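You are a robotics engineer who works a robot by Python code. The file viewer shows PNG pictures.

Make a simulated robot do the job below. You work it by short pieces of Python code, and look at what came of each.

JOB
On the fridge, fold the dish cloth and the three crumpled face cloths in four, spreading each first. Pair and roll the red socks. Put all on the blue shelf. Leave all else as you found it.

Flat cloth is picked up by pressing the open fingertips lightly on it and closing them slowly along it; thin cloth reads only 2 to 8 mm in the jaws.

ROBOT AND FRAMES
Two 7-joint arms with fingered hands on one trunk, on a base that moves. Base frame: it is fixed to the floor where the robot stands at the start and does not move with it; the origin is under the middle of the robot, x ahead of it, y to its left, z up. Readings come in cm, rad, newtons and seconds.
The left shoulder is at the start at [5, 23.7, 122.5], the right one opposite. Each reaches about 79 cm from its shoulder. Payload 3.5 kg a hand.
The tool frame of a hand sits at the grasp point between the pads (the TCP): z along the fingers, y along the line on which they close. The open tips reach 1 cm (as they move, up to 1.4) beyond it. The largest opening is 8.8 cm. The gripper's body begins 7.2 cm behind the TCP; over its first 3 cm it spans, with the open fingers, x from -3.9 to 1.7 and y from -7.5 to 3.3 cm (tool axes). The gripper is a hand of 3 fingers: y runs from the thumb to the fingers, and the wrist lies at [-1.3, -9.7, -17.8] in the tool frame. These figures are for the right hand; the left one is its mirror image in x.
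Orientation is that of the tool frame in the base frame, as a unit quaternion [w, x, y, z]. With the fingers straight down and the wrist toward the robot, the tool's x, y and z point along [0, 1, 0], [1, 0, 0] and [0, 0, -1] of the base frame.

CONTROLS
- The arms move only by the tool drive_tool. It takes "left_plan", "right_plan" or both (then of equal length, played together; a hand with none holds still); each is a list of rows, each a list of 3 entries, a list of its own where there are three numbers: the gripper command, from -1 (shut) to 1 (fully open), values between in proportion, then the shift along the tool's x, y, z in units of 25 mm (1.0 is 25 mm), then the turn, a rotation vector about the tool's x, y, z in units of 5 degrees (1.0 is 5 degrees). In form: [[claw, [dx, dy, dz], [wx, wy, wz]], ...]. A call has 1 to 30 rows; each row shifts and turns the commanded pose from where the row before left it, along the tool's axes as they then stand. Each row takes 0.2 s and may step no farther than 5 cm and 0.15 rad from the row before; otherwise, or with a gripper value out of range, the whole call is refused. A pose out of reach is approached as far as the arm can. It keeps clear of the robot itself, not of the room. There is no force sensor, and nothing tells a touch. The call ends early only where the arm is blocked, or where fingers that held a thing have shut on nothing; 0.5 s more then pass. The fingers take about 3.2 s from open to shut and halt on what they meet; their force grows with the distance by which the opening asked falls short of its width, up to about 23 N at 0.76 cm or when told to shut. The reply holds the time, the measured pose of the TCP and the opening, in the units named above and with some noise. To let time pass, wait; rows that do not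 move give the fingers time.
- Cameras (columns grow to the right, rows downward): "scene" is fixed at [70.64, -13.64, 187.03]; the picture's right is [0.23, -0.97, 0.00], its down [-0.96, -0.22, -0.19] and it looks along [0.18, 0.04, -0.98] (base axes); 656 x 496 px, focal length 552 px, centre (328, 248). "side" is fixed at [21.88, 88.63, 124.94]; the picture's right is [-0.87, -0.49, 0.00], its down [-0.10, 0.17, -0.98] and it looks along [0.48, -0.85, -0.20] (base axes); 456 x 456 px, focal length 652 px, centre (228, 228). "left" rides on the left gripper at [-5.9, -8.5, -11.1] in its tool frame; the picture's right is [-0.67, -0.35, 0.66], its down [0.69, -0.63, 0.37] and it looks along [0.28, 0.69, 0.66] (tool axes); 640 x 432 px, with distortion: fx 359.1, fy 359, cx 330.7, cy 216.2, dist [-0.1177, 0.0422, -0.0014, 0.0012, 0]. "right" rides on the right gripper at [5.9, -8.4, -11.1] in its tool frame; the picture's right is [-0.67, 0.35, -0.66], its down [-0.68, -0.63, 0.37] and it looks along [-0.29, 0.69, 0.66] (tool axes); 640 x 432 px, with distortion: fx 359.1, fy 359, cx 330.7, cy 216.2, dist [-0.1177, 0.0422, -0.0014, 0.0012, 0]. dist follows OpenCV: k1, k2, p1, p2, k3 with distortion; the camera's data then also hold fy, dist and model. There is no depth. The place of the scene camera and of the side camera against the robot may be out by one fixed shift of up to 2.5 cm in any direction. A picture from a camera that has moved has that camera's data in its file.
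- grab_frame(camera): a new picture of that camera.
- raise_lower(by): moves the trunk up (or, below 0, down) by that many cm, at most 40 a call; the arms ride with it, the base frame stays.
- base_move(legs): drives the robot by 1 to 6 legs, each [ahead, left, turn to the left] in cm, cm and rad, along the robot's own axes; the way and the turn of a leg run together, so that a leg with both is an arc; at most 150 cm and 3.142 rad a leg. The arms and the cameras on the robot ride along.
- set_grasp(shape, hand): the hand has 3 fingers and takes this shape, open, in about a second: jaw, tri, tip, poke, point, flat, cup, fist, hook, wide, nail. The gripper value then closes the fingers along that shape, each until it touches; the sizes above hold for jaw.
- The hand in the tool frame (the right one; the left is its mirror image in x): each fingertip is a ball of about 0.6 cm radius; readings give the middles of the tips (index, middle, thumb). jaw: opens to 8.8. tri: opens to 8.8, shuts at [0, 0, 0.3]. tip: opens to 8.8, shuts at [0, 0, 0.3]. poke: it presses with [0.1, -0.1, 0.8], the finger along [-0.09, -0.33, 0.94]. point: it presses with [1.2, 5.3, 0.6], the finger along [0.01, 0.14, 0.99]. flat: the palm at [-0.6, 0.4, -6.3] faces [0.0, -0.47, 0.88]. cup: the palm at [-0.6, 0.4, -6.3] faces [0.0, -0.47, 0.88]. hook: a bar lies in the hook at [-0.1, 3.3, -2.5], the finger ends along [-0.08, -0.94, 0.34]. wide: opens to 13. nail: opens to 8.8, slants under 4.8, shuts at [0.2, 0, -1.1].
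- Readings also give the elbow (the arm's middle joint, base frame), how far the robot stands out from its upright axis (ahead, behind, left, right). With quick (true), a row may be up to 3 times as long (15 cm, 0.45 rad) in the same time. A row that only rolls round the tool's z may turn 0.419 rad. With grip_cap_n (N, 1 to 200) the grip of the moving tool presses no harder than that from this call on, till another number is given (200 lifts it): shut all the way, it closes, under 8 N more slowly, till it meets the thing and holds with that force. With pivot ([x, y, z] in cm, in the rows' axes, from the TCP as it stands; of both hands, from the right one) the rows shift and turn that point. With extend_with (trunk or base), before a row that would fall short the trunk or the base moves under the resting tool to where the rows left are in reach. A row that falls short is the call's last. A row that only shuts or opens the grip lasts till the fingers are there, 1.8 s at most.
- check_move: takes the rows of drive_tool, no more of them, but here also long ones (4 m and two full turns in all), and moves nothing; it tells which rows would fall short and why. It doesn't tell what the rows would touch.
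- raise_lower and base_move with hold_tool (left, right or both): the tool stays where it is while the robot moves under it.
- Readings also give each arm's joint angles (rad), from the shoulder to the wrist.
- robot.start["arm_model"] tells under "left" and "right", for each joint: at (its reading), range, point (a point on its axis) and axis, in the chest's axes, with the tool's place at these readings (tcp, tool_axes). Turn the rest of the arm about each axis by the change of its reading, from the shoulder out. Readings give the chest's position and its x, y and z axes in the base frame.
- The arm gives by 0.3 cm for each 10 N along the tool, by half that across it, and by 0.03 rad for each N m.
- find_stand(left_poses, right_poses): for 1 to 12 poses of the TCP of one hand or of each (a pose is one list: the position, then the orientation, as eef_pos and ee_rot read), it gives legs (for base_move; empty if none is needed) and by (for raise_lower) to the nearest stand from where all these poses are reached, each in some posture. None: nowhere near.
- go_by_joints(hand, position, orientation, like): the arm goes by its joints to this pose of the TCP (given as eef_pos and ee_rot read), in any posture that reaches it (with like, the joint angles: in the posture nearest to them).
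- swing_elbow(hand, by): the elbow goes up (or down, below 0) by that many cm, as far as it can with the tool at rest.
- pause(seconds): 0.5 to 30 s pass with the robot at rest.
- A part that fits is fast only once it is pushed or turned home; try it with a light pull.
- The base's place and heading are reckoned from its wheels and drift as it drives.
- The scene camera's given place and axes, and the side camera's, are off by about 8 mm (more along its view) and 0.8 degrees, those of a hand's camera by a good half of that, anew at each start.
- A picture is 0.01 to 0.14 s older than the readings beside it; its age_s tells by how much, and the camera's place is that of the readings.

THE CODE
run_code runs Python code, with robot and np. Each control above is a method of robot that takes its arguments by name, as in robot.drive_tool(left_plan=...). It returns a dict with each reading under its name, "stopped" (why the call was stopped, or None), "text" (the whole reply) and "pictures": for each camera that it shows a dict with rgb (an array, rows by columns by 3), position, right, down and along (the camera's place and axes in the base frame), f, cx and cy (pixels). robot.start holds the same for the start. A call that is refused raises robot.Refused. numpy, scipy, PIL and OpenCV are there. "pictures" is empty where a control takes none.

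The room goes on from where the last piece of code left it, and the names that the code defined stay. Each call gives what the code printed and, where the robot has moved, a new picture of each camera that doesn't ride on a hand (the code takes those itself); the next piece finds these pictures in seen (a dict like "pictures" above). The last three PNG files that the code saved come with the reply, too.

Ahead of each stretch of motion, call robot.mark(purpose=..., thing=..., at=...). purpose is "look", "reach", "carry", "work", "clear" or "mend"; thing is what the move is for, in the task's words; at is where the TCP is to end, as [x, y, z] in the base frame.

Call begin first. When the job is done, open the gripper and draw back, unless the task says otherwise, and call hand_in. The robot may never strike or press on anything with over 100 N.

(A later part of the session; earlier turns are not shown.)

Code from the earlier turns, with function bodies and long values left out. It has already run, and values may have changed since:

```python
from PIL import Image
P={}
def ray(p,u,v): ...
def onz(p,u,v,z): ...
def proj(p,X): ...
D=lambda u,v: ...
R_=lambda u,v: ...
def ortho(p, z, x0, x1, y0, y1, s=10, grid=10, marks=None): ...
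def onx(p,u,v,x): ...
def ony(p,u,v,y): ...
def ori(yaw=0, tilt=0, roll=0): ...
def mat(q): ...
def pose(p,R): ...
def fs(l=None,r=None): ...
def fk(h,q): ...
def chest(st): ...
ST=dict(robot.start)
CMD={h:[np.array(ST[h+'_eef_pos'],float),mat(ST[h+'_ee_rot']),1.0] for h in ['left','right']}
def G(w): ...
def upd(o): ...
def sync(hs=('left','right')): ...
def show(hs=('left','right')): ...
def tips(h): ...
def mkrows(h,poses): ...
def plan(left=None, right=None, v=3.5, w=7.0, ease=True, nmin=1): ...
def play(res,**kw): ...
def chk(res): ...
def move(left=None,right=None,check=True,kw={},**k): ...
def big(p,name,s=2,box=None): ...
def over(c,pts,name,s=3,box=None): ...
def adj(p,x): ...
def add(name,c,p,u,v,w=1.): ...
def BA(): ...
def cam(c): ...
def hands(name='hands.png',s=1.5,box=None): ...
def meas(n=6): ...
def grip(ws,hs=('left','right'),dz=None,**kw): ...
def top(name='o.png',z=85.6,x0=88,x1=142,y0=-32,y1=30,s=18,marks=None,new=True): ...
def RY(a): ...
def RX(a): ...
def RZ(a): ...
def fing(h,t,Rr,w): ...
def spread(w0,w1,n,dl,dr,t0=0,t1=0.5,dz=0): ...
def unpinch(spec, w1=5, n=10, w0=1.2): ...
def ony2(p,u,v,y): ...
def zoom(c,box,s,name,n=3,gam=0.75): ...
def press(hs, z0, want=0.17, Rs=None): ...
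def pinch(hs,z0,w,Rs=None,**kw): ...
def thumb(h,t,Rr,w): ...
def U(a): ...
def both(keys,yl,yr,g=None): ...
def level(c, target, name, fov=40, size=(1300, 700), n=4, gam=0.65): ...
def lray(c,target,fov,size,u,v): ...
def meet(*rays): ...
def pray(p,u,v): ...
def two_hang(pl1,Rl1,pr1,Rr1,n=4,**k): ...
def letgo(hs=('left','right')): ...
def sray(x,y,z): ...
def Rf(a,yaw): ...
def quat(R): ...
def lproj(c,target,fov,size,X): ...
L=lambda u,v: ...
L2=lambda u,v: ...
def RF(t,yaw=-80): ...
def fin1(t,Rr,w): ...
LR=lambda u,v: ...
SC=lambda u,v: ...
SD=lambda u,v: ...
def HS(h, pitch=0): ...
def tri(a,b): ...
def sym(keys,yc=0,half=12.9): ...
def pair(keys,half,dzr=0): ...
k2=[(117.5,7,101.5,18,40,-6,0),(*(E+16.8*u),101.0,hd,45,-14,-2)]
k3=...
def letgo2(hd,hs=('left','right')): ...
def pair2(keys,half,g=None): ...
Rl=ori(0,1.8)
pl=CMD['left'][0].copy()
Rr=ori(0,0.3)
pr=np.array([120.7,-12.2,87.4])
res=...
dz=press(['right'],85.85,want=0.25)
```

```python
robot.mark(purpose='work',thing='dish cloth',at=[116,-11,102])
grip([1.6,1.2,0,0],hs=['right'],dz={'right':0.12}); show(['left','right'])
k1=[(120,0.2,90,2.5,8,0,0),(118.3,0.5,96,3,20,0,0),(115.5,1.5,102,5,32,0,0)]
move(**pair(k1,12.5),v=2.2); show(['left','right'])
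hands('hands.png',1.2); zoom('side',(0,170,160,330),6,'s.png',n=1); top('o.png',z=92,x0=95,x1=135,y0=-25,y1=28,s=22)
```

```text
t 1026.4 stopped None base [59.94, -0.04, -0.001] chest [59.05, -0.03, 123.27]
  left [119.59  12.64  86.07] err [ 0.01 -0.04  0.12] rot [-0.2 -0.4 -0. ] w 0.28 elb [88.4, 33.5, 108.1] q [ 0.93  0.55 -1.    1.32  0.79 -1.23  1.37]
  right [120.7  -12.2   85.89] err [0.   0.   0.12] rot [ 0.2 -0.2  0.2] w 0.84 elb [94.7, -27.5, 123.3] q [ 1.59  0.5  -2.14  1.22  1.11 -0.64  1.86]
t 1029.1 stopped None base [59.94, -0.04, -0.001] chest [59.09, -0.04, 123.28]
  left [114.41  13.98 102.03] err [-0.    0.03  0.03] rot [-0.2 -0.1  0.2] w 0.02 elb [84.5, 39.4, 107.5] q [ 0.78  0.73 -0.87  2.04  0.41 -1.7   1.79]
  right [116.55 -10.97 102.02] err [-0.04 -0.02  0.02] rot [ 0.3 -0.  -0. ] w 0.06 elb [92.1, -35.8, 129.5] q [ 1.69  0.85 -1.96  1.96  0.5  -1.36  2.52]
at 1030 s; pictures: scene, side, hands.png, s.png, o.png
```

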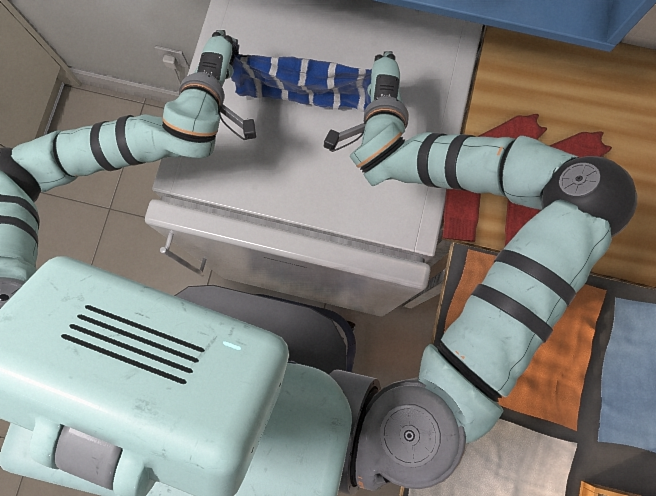

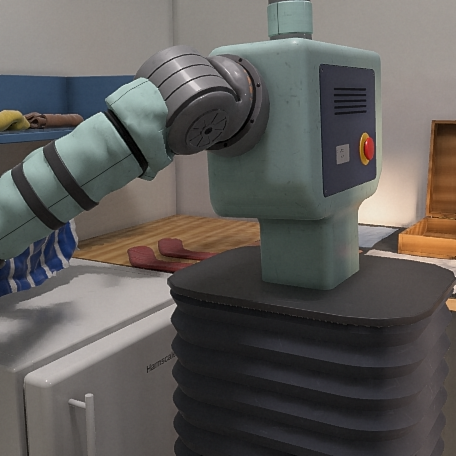

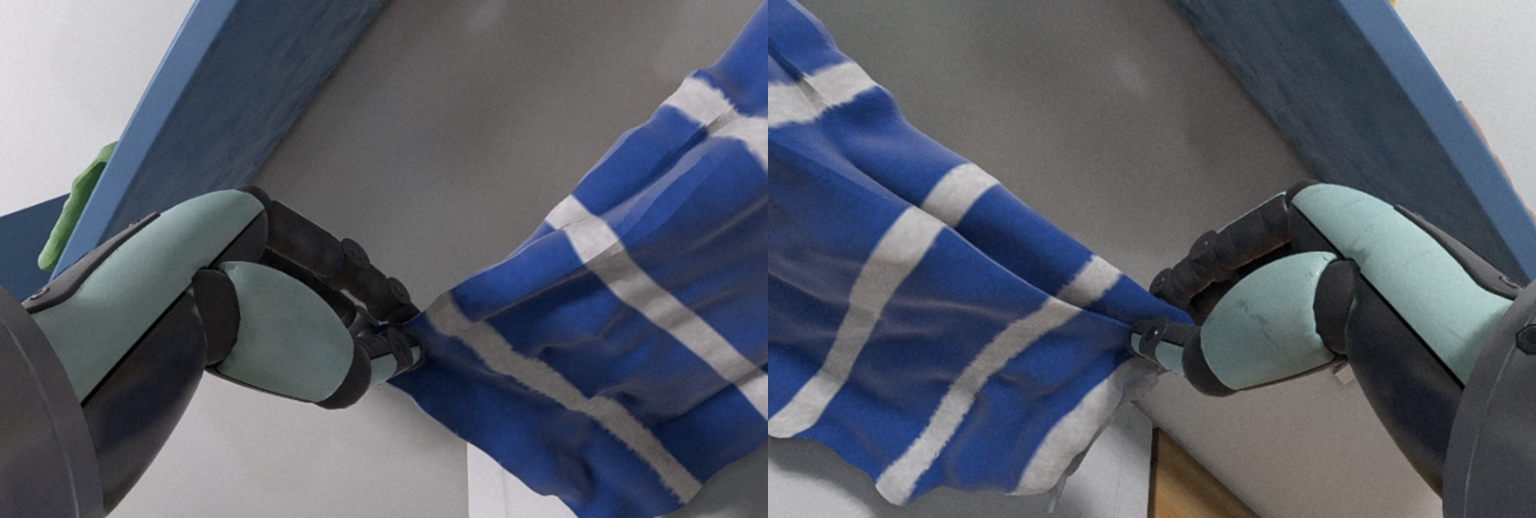

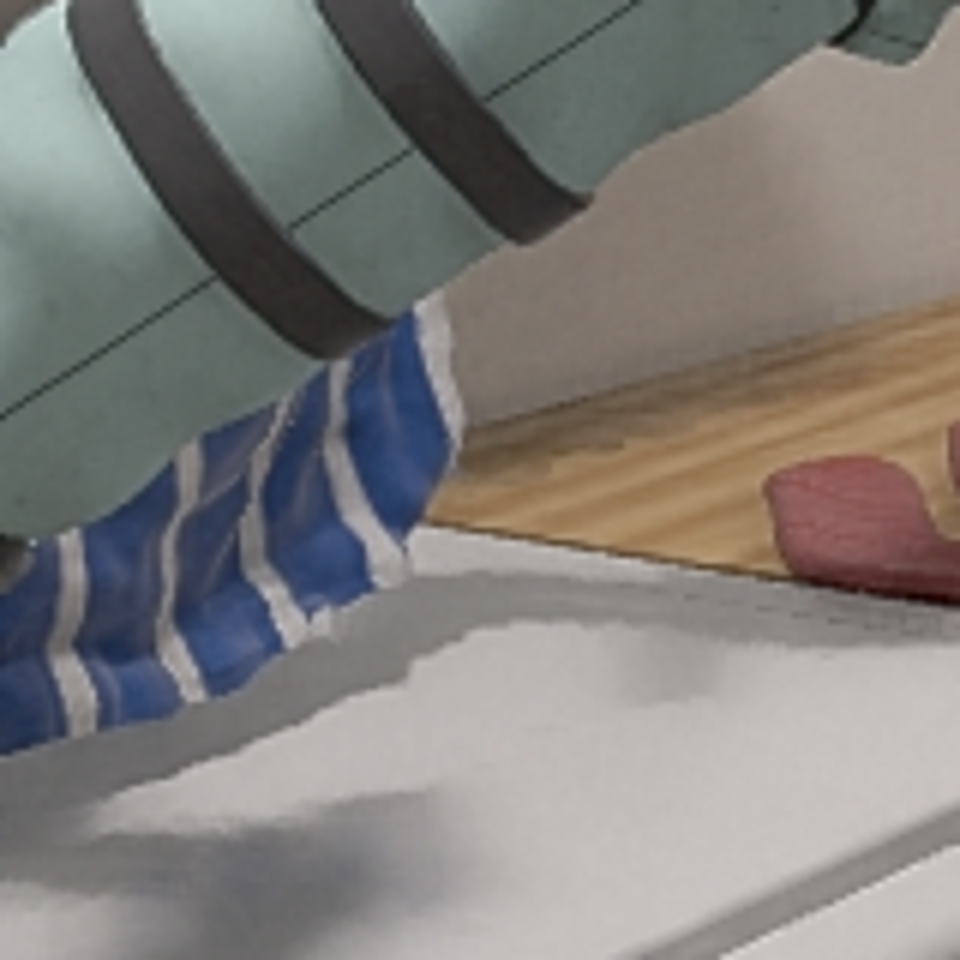

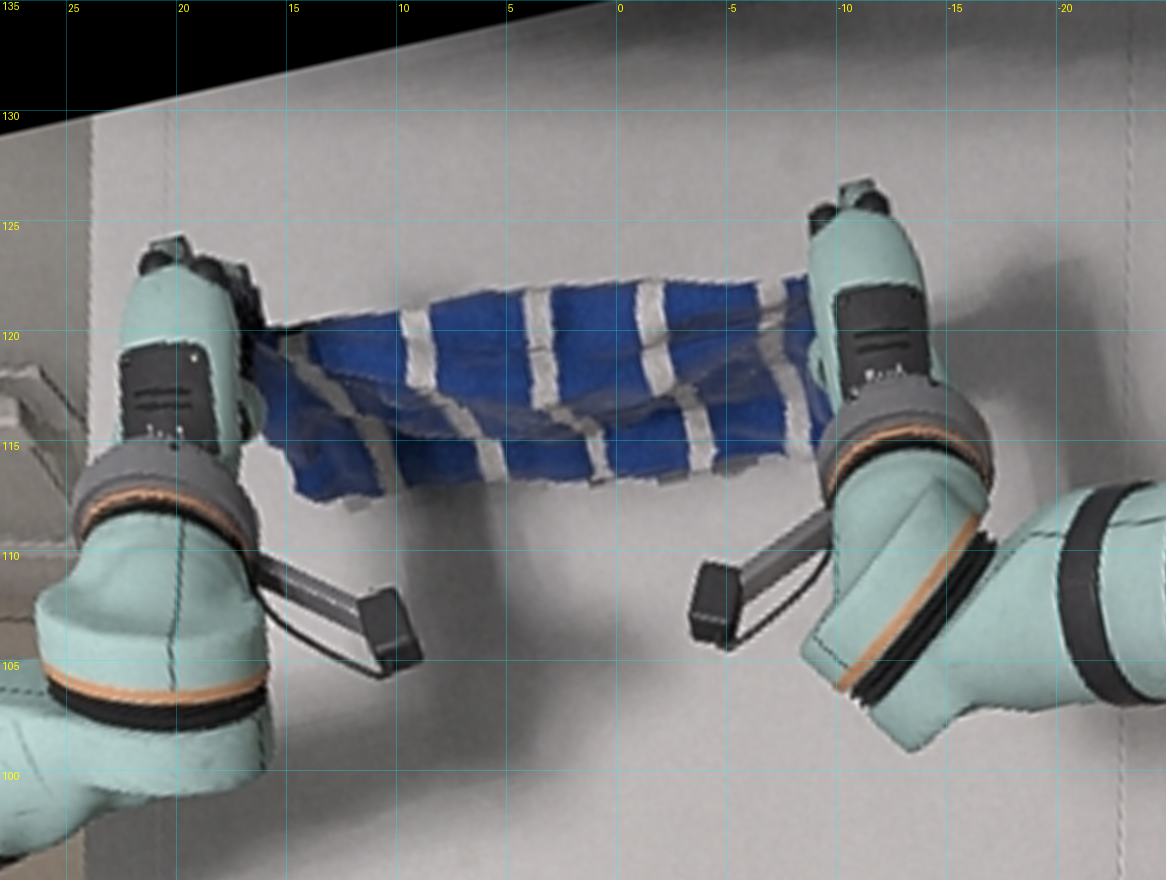

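```python
import inspect
print(k2,k3)
show(['left','right'])
big(cam('side'),'s.png',2)
```

```text
[(117.5, 7, 101.5, 18, 40, -6, 0), (np.float64(121.08483306802022), np.float64(14.241394186828819), 101.0, 42, 45, -14, -2)] [(np.float64(119.74717238216091), np.float64(13.036959095382873), 98.7, 42, 44, -14, -2), (np.float64(117.88931031846742), np.float64(11.364132579485728), 96.8, 42, 42, -14, 0), (np.float64(115.65987584203523), np.float64(9.356740760409153), 94.4, 42, 40, -14, 2), (np.float64(113.05886895286436), np.float64(7.014783638153149), 91.6, 42, 38, -14, 4), (np.float64(110.6808055113367), np.float64(4.873565697804803), 89, 42, 37, -14, 5), (np.float64(109.19451586038191), np.float64(3.5353044850870865), 87.7, 42, 36, -14, 5), (np.float64(108.6), np.float64(3.0), 87.1, 42, 36, -14, 5)]
t 1029.1 stopped None base [59.94, -0.04, -0.001] chest [59.09, -0.04, 123.28]
  left [114.41  13.98 102.03] err [-0.    0.03  0.03] rot [-0.2 -0.1  0.2] w 0.02 elb [84.5, 39.4, 107.5] q [ 0.78  0.73 -0.87  2.04  0.41 -1.7   1.79]
  right [116.55 -10.97 102.02] err [-0.04 -0.02  0.02] rot [ 0.3 -0.  -0. ] w 0.06 elb [92.1, -35.8, 129.5] q [ 1.69  0.85 -1.96  1.96  0.5  -1.36  2.52]
at 1030 s; pictures: s.png
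```

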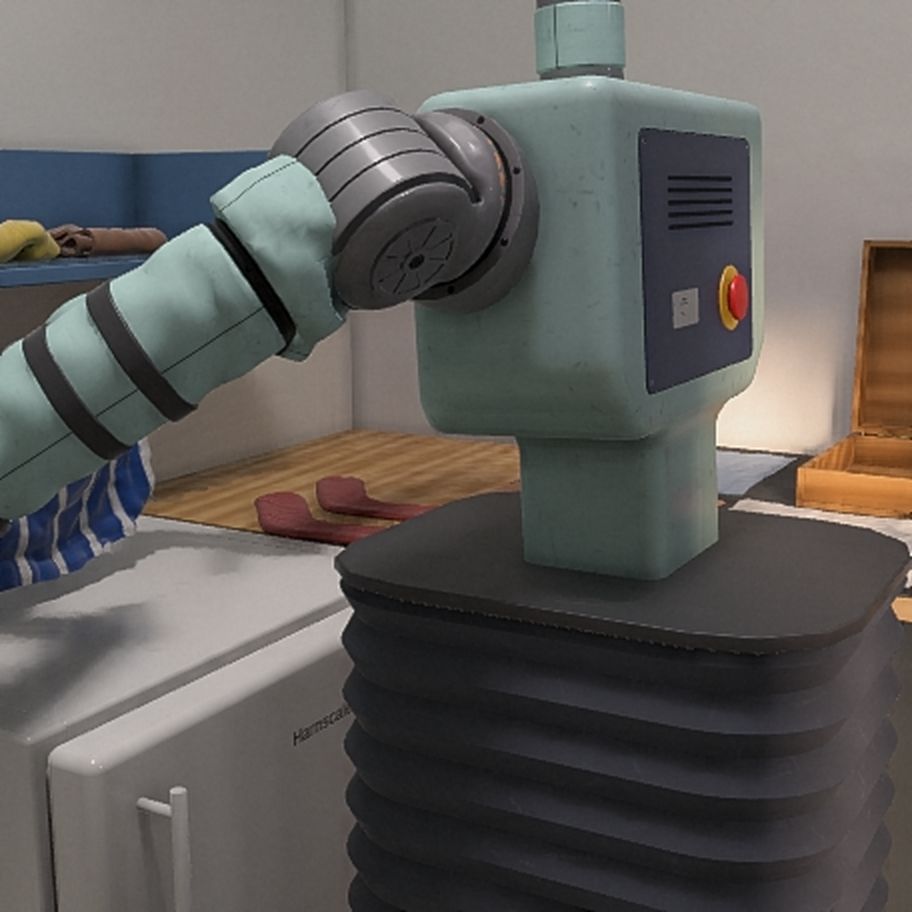

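```python
robot.mark(purpose='work',thing='dish cloth',at=[108.6,3.0,87.1])
move(**pair(k2+k3,12.45),v=2,w=5)
show()
robot.mark(purpose='clear',thing='dish cloth',at=[104,16,94])
letgo2(42)
move(left=[((104,16,94),ori(0,12),G(7)),((112,19,95),ori(-40,3),G(7.5))],right=[((112,-7,94),ori(30,12),G(7)),((106,-4,95),ori(0,3),G(7.5))],v=2.5,w=6)
show()
top('o.png',x0=90,x1=135,y0=-22,y1=28,s=20)
hands()
```

```text
t 1035.7 stopped None base [59.94, -0.04, -0.001] chest [58.97, -0.11, 123.28]
  left [100.27  12.17  87.11] err [ 0.   -0.08  0.01] rot [-0.2 -0.1  0. ] w 0.02 elb [72.4, 31.4, 95.3] q [ 0.31  0.35 -1.08  1.9  -0.16 -2.15  2.25]
  right [116.92  -6.26  87.11] err [-0.01 -0.01  0.01] rot [-0.1 -0.1  0.2] w 0.06 elb [83.3, -37.1, 104.4] q [ 0.71  0.62 -0.95  1.33 -1.31  0.12  2.14]
t 1042.0 stopped None base [59.94, -0.04, -0.001] chest [59.06, 0.07, 123.35]
  left [112.    19.06  94.95] err [ 0.    0.06 -0.05] rot [-0.1  0.1  0.1] w 7.5 elb [82.3, 45.1, 112.1] q [ 0.77  0.98 -0.76  1.76  1.4  -1.08  0.4 ]
  right [105.96  -3.94  95.05] err [-0.04  0.06  0.05] rot [-0.1  0.2  0.2] w 7.56 elb [93.71, -24.5, 133.9] q [ 1.93  0.51 -2.13  1.95  1.12 -1.17  2.56]
at 1042 s; pictures: scene, side, o.png, hands.png
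```

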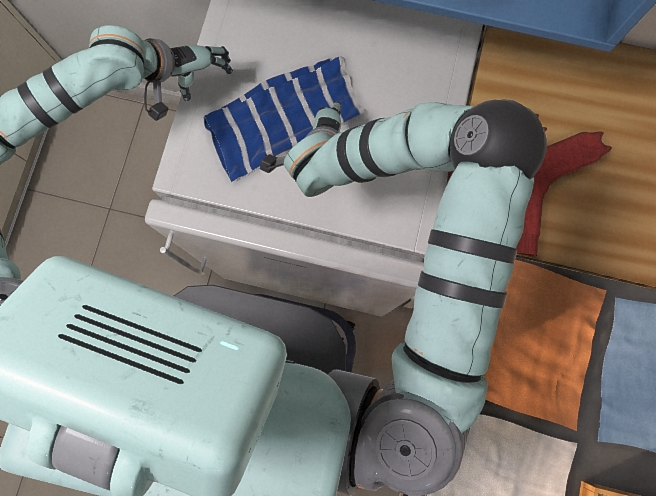

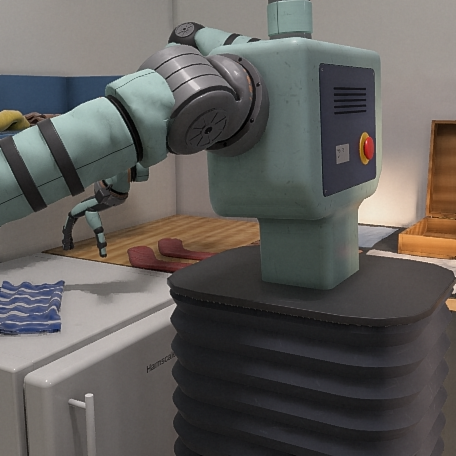

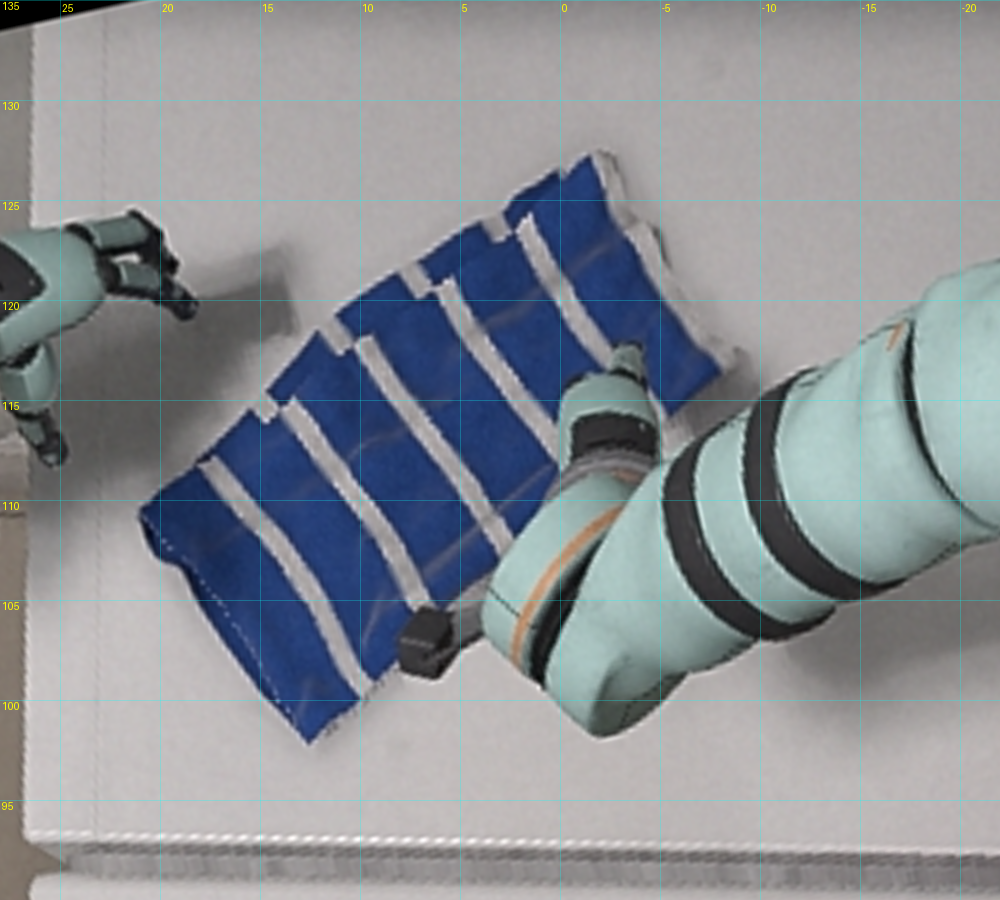

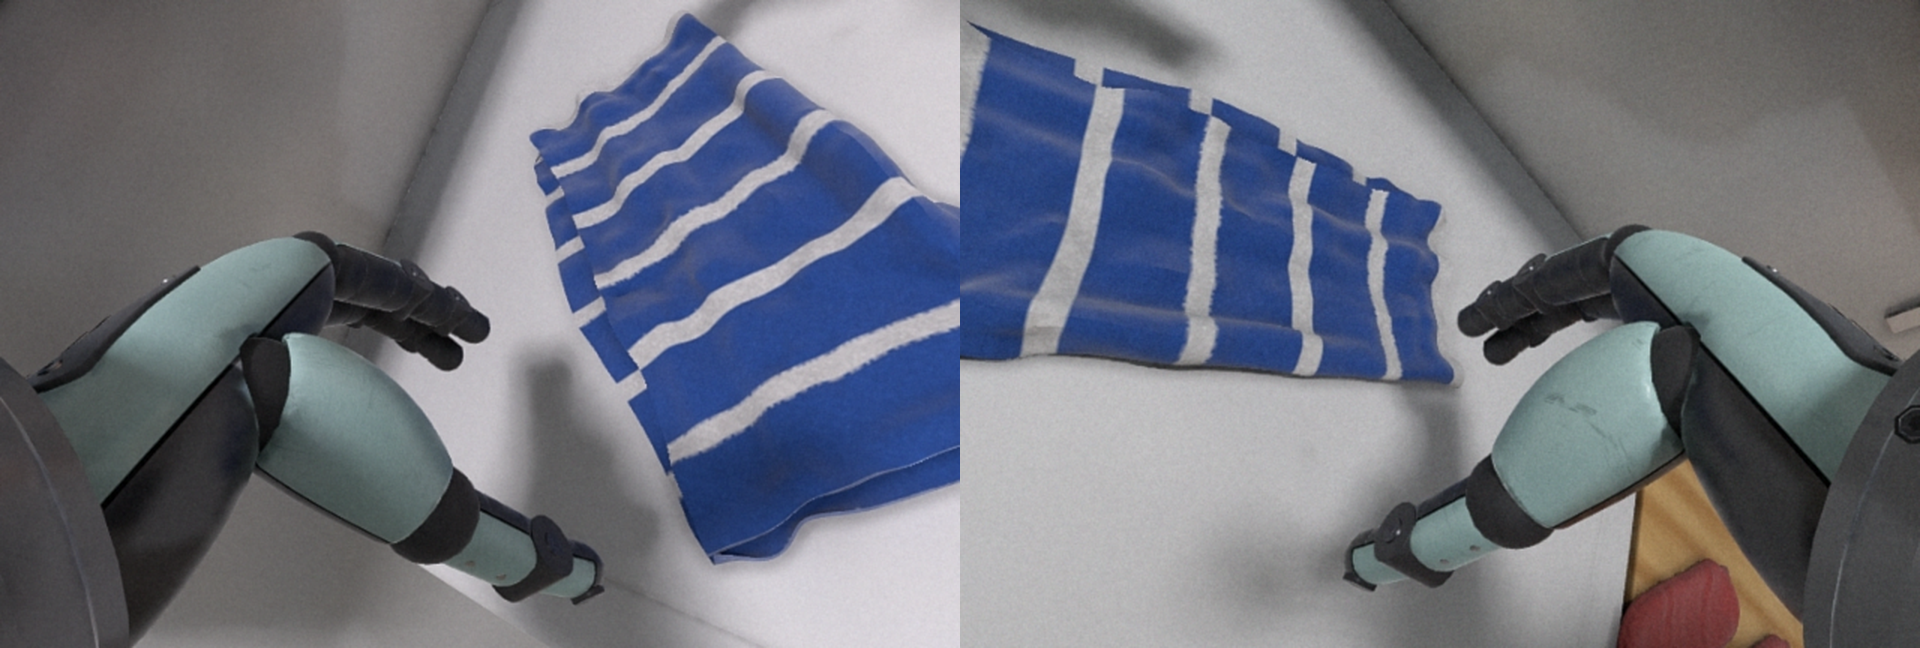

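```python
hd=-52.0; c2=np.array([112.85,5.45])
robot.mark(purpose='reach',thing='dish cloth',at=[116.2,8.1,86.5])
move(**pair2([(*c2,91.5,hd,1.5,18,7),(*c2,88.3,hd,1.5,18,7)],4.3,G(7.5)),v=2,w=5)
show()
T={h:tips(h) for h in ['left','right']}; print(T)
ims=[]
mk=[t[:2] for h in T for t in T[h]]
for h in ['left','right']:
    cam(h); ims.append(np.array(ortho(P[h],85.8,98,130,-12,24,22,grid=5,marks=mk)))
Image.fromarray(np.hstack(ims)).save('oh.png')
hands()
```

```text
t 1044.6 stopped None base [59.94, -0.04, -0.001] chest [59.13, 0.03, 123.3]
  left [116.17   8.03  88.23] err [-0.07 -0.07 -0.07] rot [0.  0.1 0. ] w 7.5 elb [90.0, 31.1, 109.4] q [ 1.    0.48 -0.8   0.98  1.89 -1.27 -0.46]
  right [109.38   2.78  88.3 ] err [-0.08 -0.02  0.  ] rot [-0.2  0.3 -0. ] w 7.56 elb [94.0, -15.6, 124.6] q [ 1.73  0.14 -2.03  1.39  1.51 -1.42  2.9 ]
{'left': array([[117.15,   3.74,  88.1 ],
       [118.52,   4.27,  87.99],
       [114.59,  12.17,  87.8 ]]), 'right': array([[113.19,   0.78,  88.15],
       [112.45,  -0.39,  87.82],
       [105.79,   5.26,  87.89]])}
at 1045 s; pictures: scene, side, oh.png, hands.png
```

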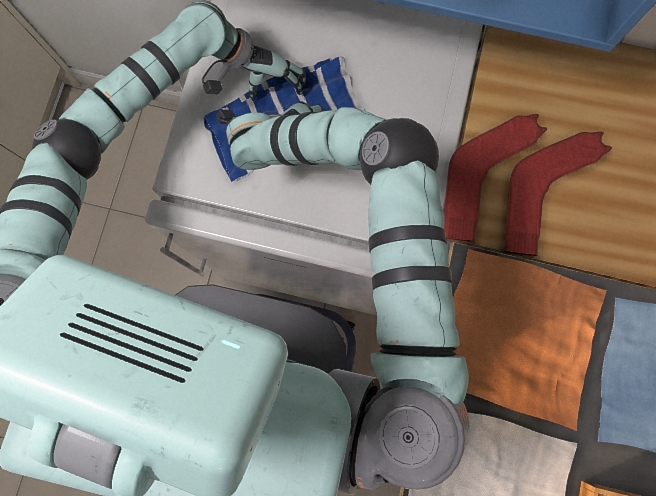

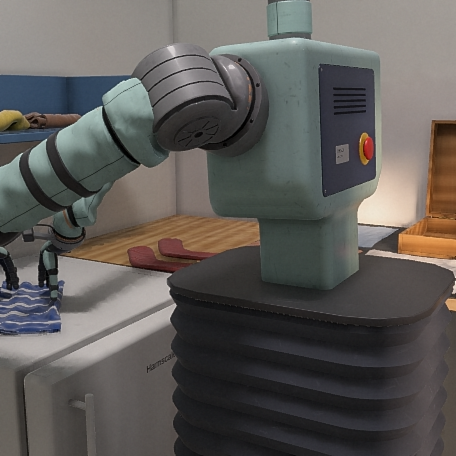

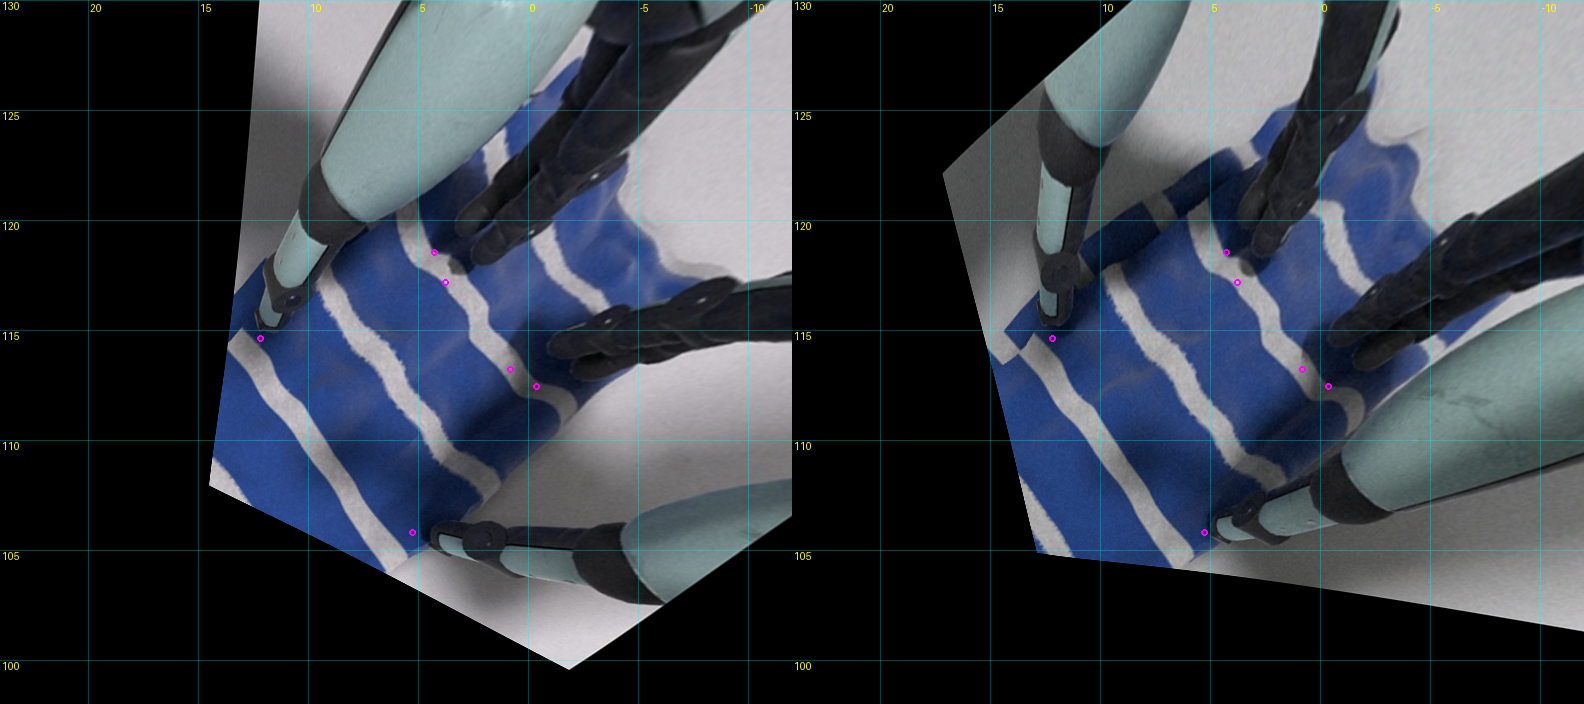

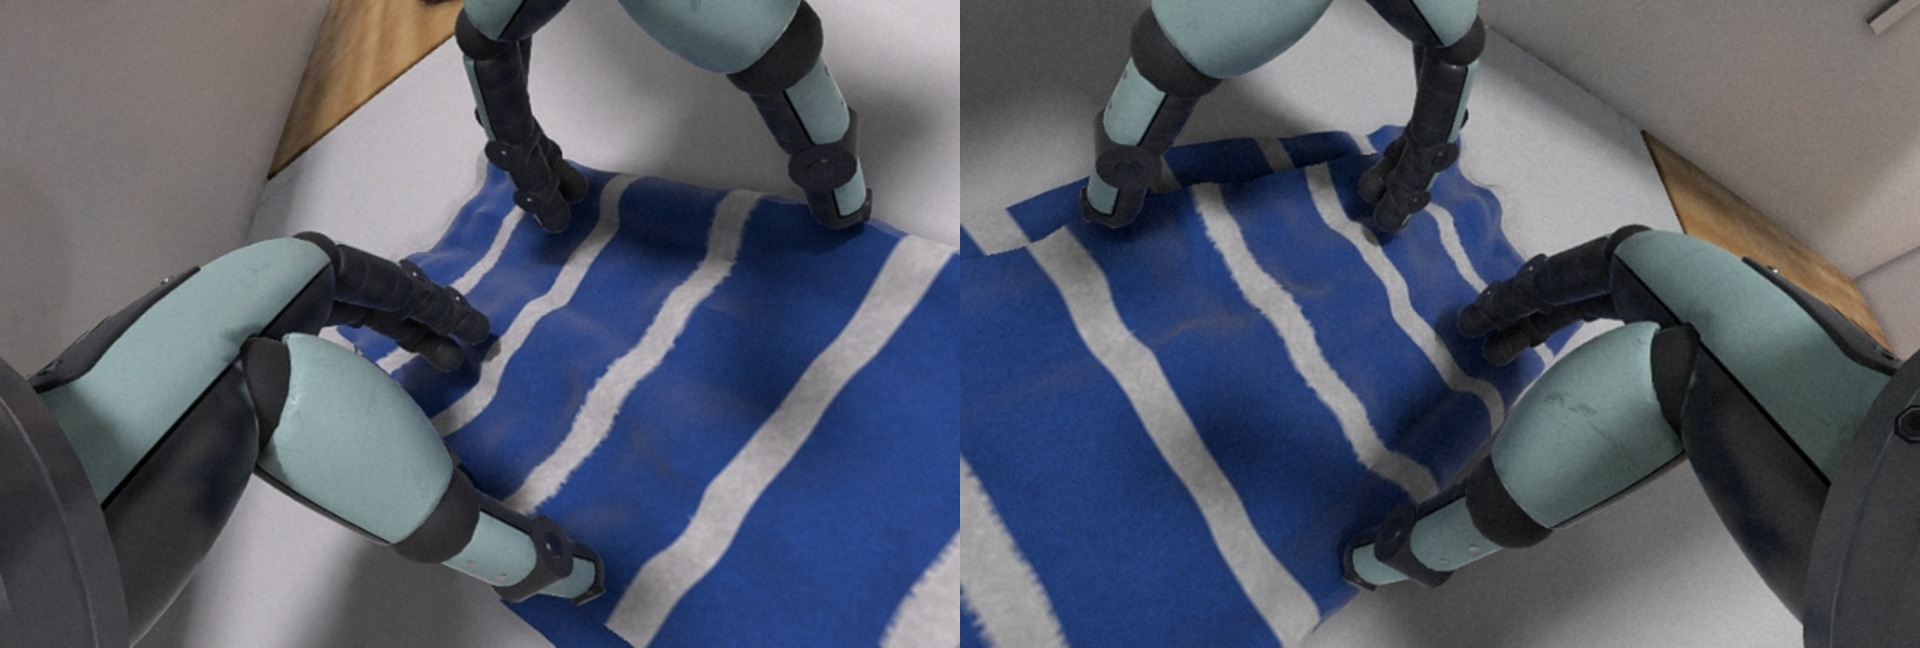

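```python
robot.mark(purpose='reach',thing='dish cloth',at=[115.9,7.9,86.2])
c2=np.array([112.8,5.42])
move(**pair2([(*c2,87.2,hd,1.5,18,7)],3.95,G(7.5)),v=1.0,w=5)
dz=press(['left','right'],{'left':86.25,'right':86.2},want=0.25)
print(dz)
hands('h0.png')
```

```text
press {'left': (86.28, np.float64(0.03)), 'right': (86.26, np.float64(0.06))}
  press {'left': (86.2, np.float64(0.15)), 'right': (86.1, np.float64(0.1))}
  press {'left': (86.17, np.float64(0.32)), 'right': (86.07, np.float64(0.27))}
  tips left [[116.9, 3.51, 86.04], [118.35, 3.97, 85.82], [114.38, 12.08, 85.88]]
  tips right [[113.41, 1.01, 85.92], [112.77, -0.19, 85.72], [106.01, 5.49, 85.66]]
{'left': np.float64(0.020000000000007387), 'right': 0}
at 1048 s; pictures: scene, side, h0.png
```

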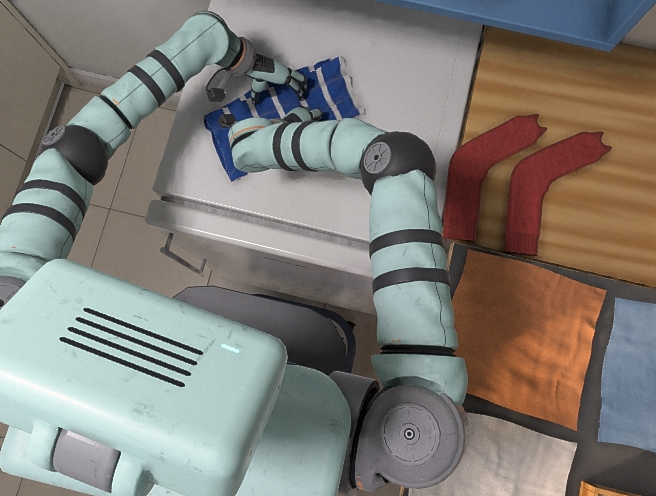

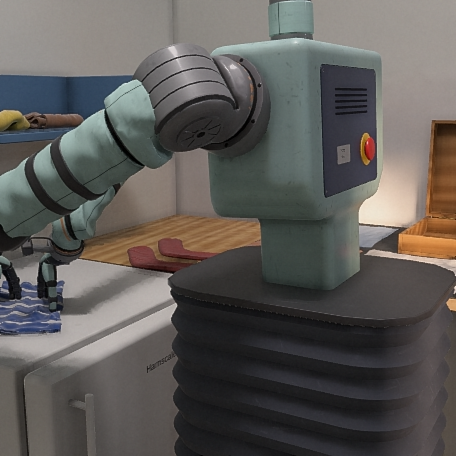

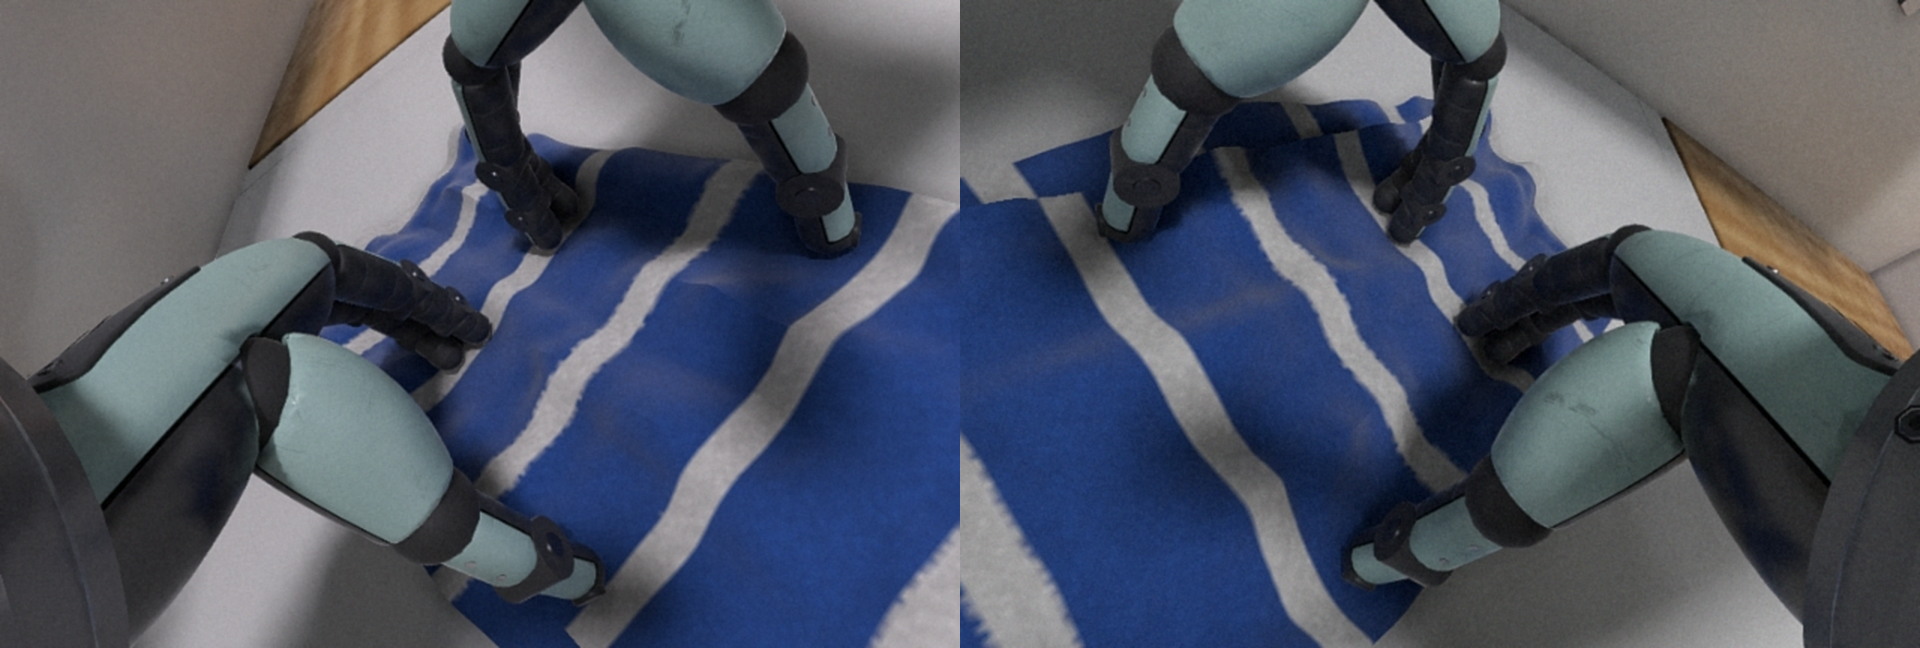

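```python
robot.mark(purpose='work',thing='dish cloth',at=[115.9,7.9,86.2])
grip(list(np.arange(7.1,3.8,-0.4)))
show()
hands('h1.png')
top('o.png',x0=95,x1=132,y0=-14,y1=25,s=22)
```

```text
t 1053.3 stopped None base [59.93, -0.04, -0.001] chest [58.9, 0.03, 123.26]
  left [115.93   7.81  86.24] err [ 0.02 -0.04  0.35] rot [ 0.1 -0.1  0.1] w 4.0 elb [89.8, 30.2, 108.6] q [ 0.98  0.44 -0.8   0.92  1.87 -1.24 -0.52]
  right [109.56   3.03  86.07] err [-0.13  0.04  0.21] rot [-0.   0.3  0.1] w 3.82 elb [93.9, -15.9, 121.6] q [ 1.63  0.13 -1.99  1.31  1.45 -1.44  2.86]
at 1054 s; pictures: scene, side, h1.png, o.png
```

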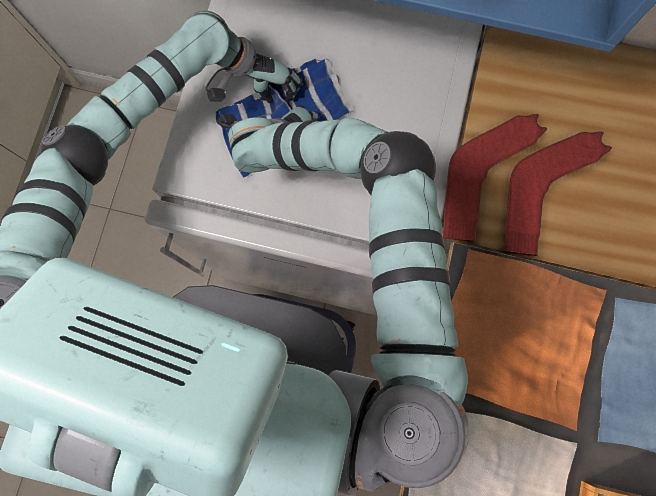

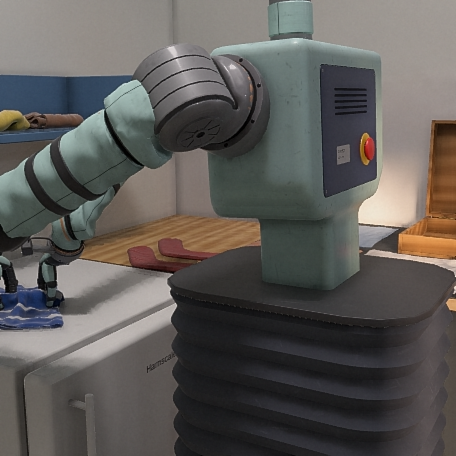

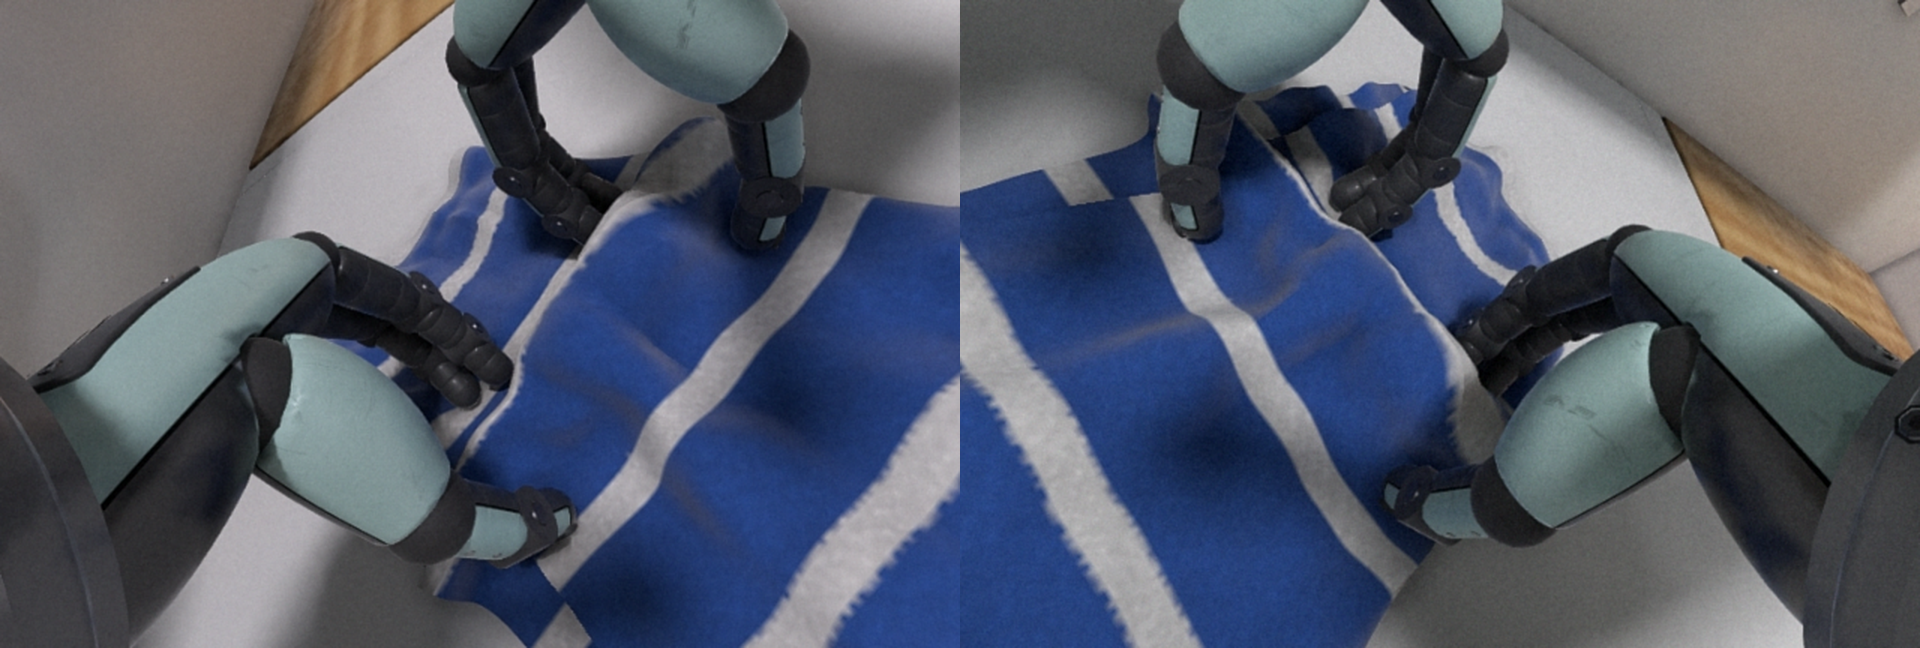

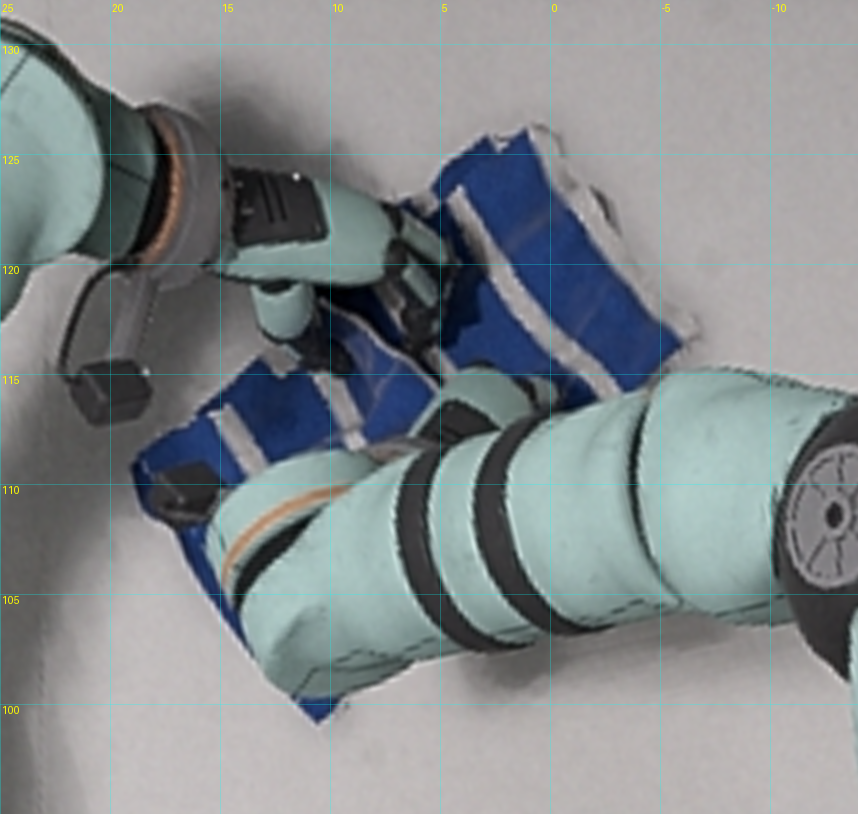

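```python
grip(list(np.arange(3.5,1.25,-0.4))+[0,0],dz={'left':0.08,'right':0.0})
show()
for h in ['left','right']: print(ST[h+'_fingertips'])
hands('h1.png')
```

```text
t 1056.8 stopped None base [59.94, -0.04, -0.001] chest [59.04, 0.03, 123.26]
  left [115.89   7.77  86.08] err [-0.02 -0.08  0.11] rot [-0.1  0.1 -0.1] w 1.0 elb [89.7, 30.3, 108.5] q [ 0.98  0.44 -0.8   0.93  1.87 -1.24 -0.52]
  right [109.67   3.02  86.  ] err [-0.02  0.03  0.14] rot [-0.2  0.1  0.1] w 1.08 elb [93.8, -15.9, 121.6] q [ 1.63  0.12 -1.99  1.31  1.45 -1.45  2.87]
[[-0.85, 0.94, 0.22], [0.84, 0.91, 0.14], [-0.2, -0.16, -0.09]]
[[0.54, 1.0, 0.24], [-0.93, 1.02, 0.12], [0.09, -0.16, -0.04]]
at 1057 s; pictures: scene, side, h1.png
```

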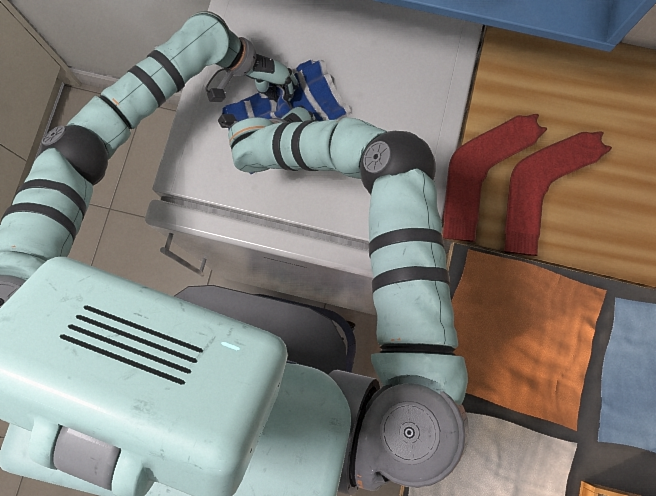

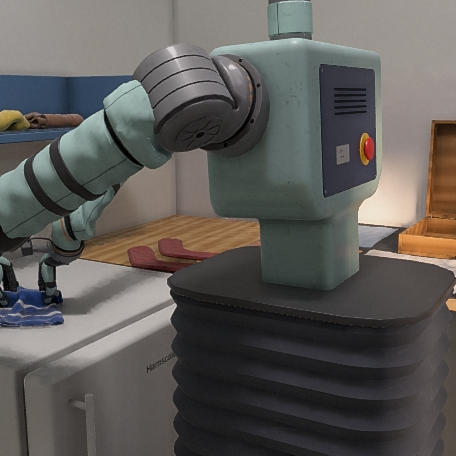

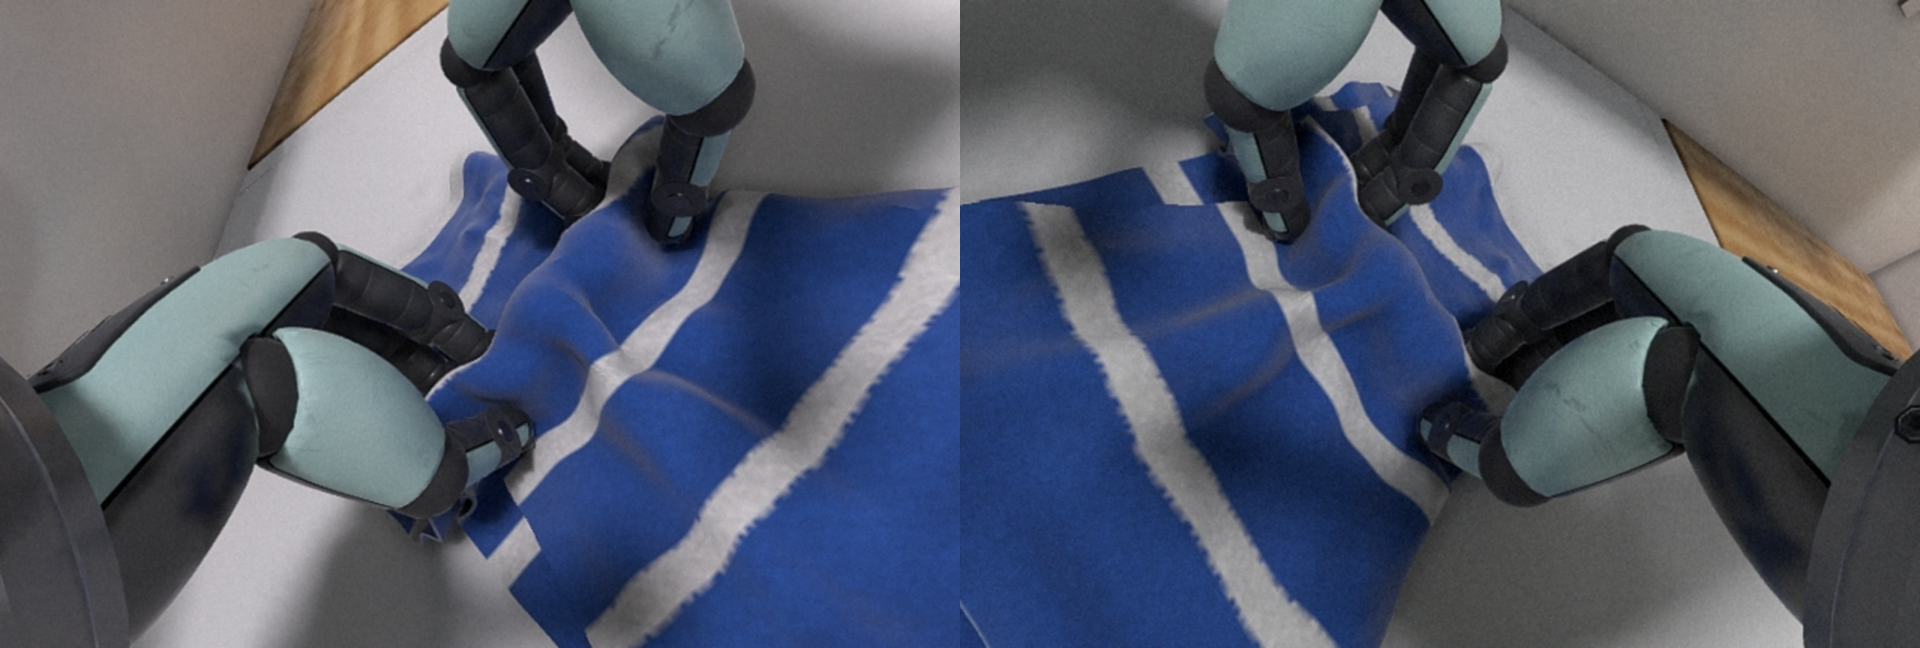

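```python
robot.mark(purpose='work',thing='dish cloth',at=[116,7.8,92])
move(**pair2([(*c2,86.3,hd,1.5,18,7),(113.1,5.2,90.5,hd+1,6,18,7)],3.95,-1),v=0.8,w=3)
show()
for h in ['left','right']: print(ST[h+'_fingertips'])
hands('h1.png')
zoom('side',(0,200,160,360),6,'s.png',n=2)
```

```text
t 1059.1 stopped None base [59.94, -0.04, -0.001] chest [59.14, 0.05, 123.26]
  left [116.16   7.65  90.46] err [-0.01 -0.04 -0.04] rot [ 0.   0.1 -0.1] w 0.48 elb [89.4, 32.5, 109.2] q [ 0.96  0.52 -0.76  1.08  1.9  -1.24 -0.44]
  right [110.01   2.7   90.53] err [-0.02 -0.01  0.03] rot [ 0.1  0.1 -0.1] w 0.32 elb [94.1, -16.1, 125.1] q [ 1.74  0.17 -1.98  1.44  1.49 -1.54  2.94]
[[-1.12, 0.47, 0.2], [0.96, 0.88, 0.22], [-0.12, -0.07, -0.04]]
[[0.43, 0.96, 0.42], [-0.85, 0.32, -0.02], [0.39, -0.08, 0.04]]
at 1059 s; pictures: scene, side, h1.png, s.png
```

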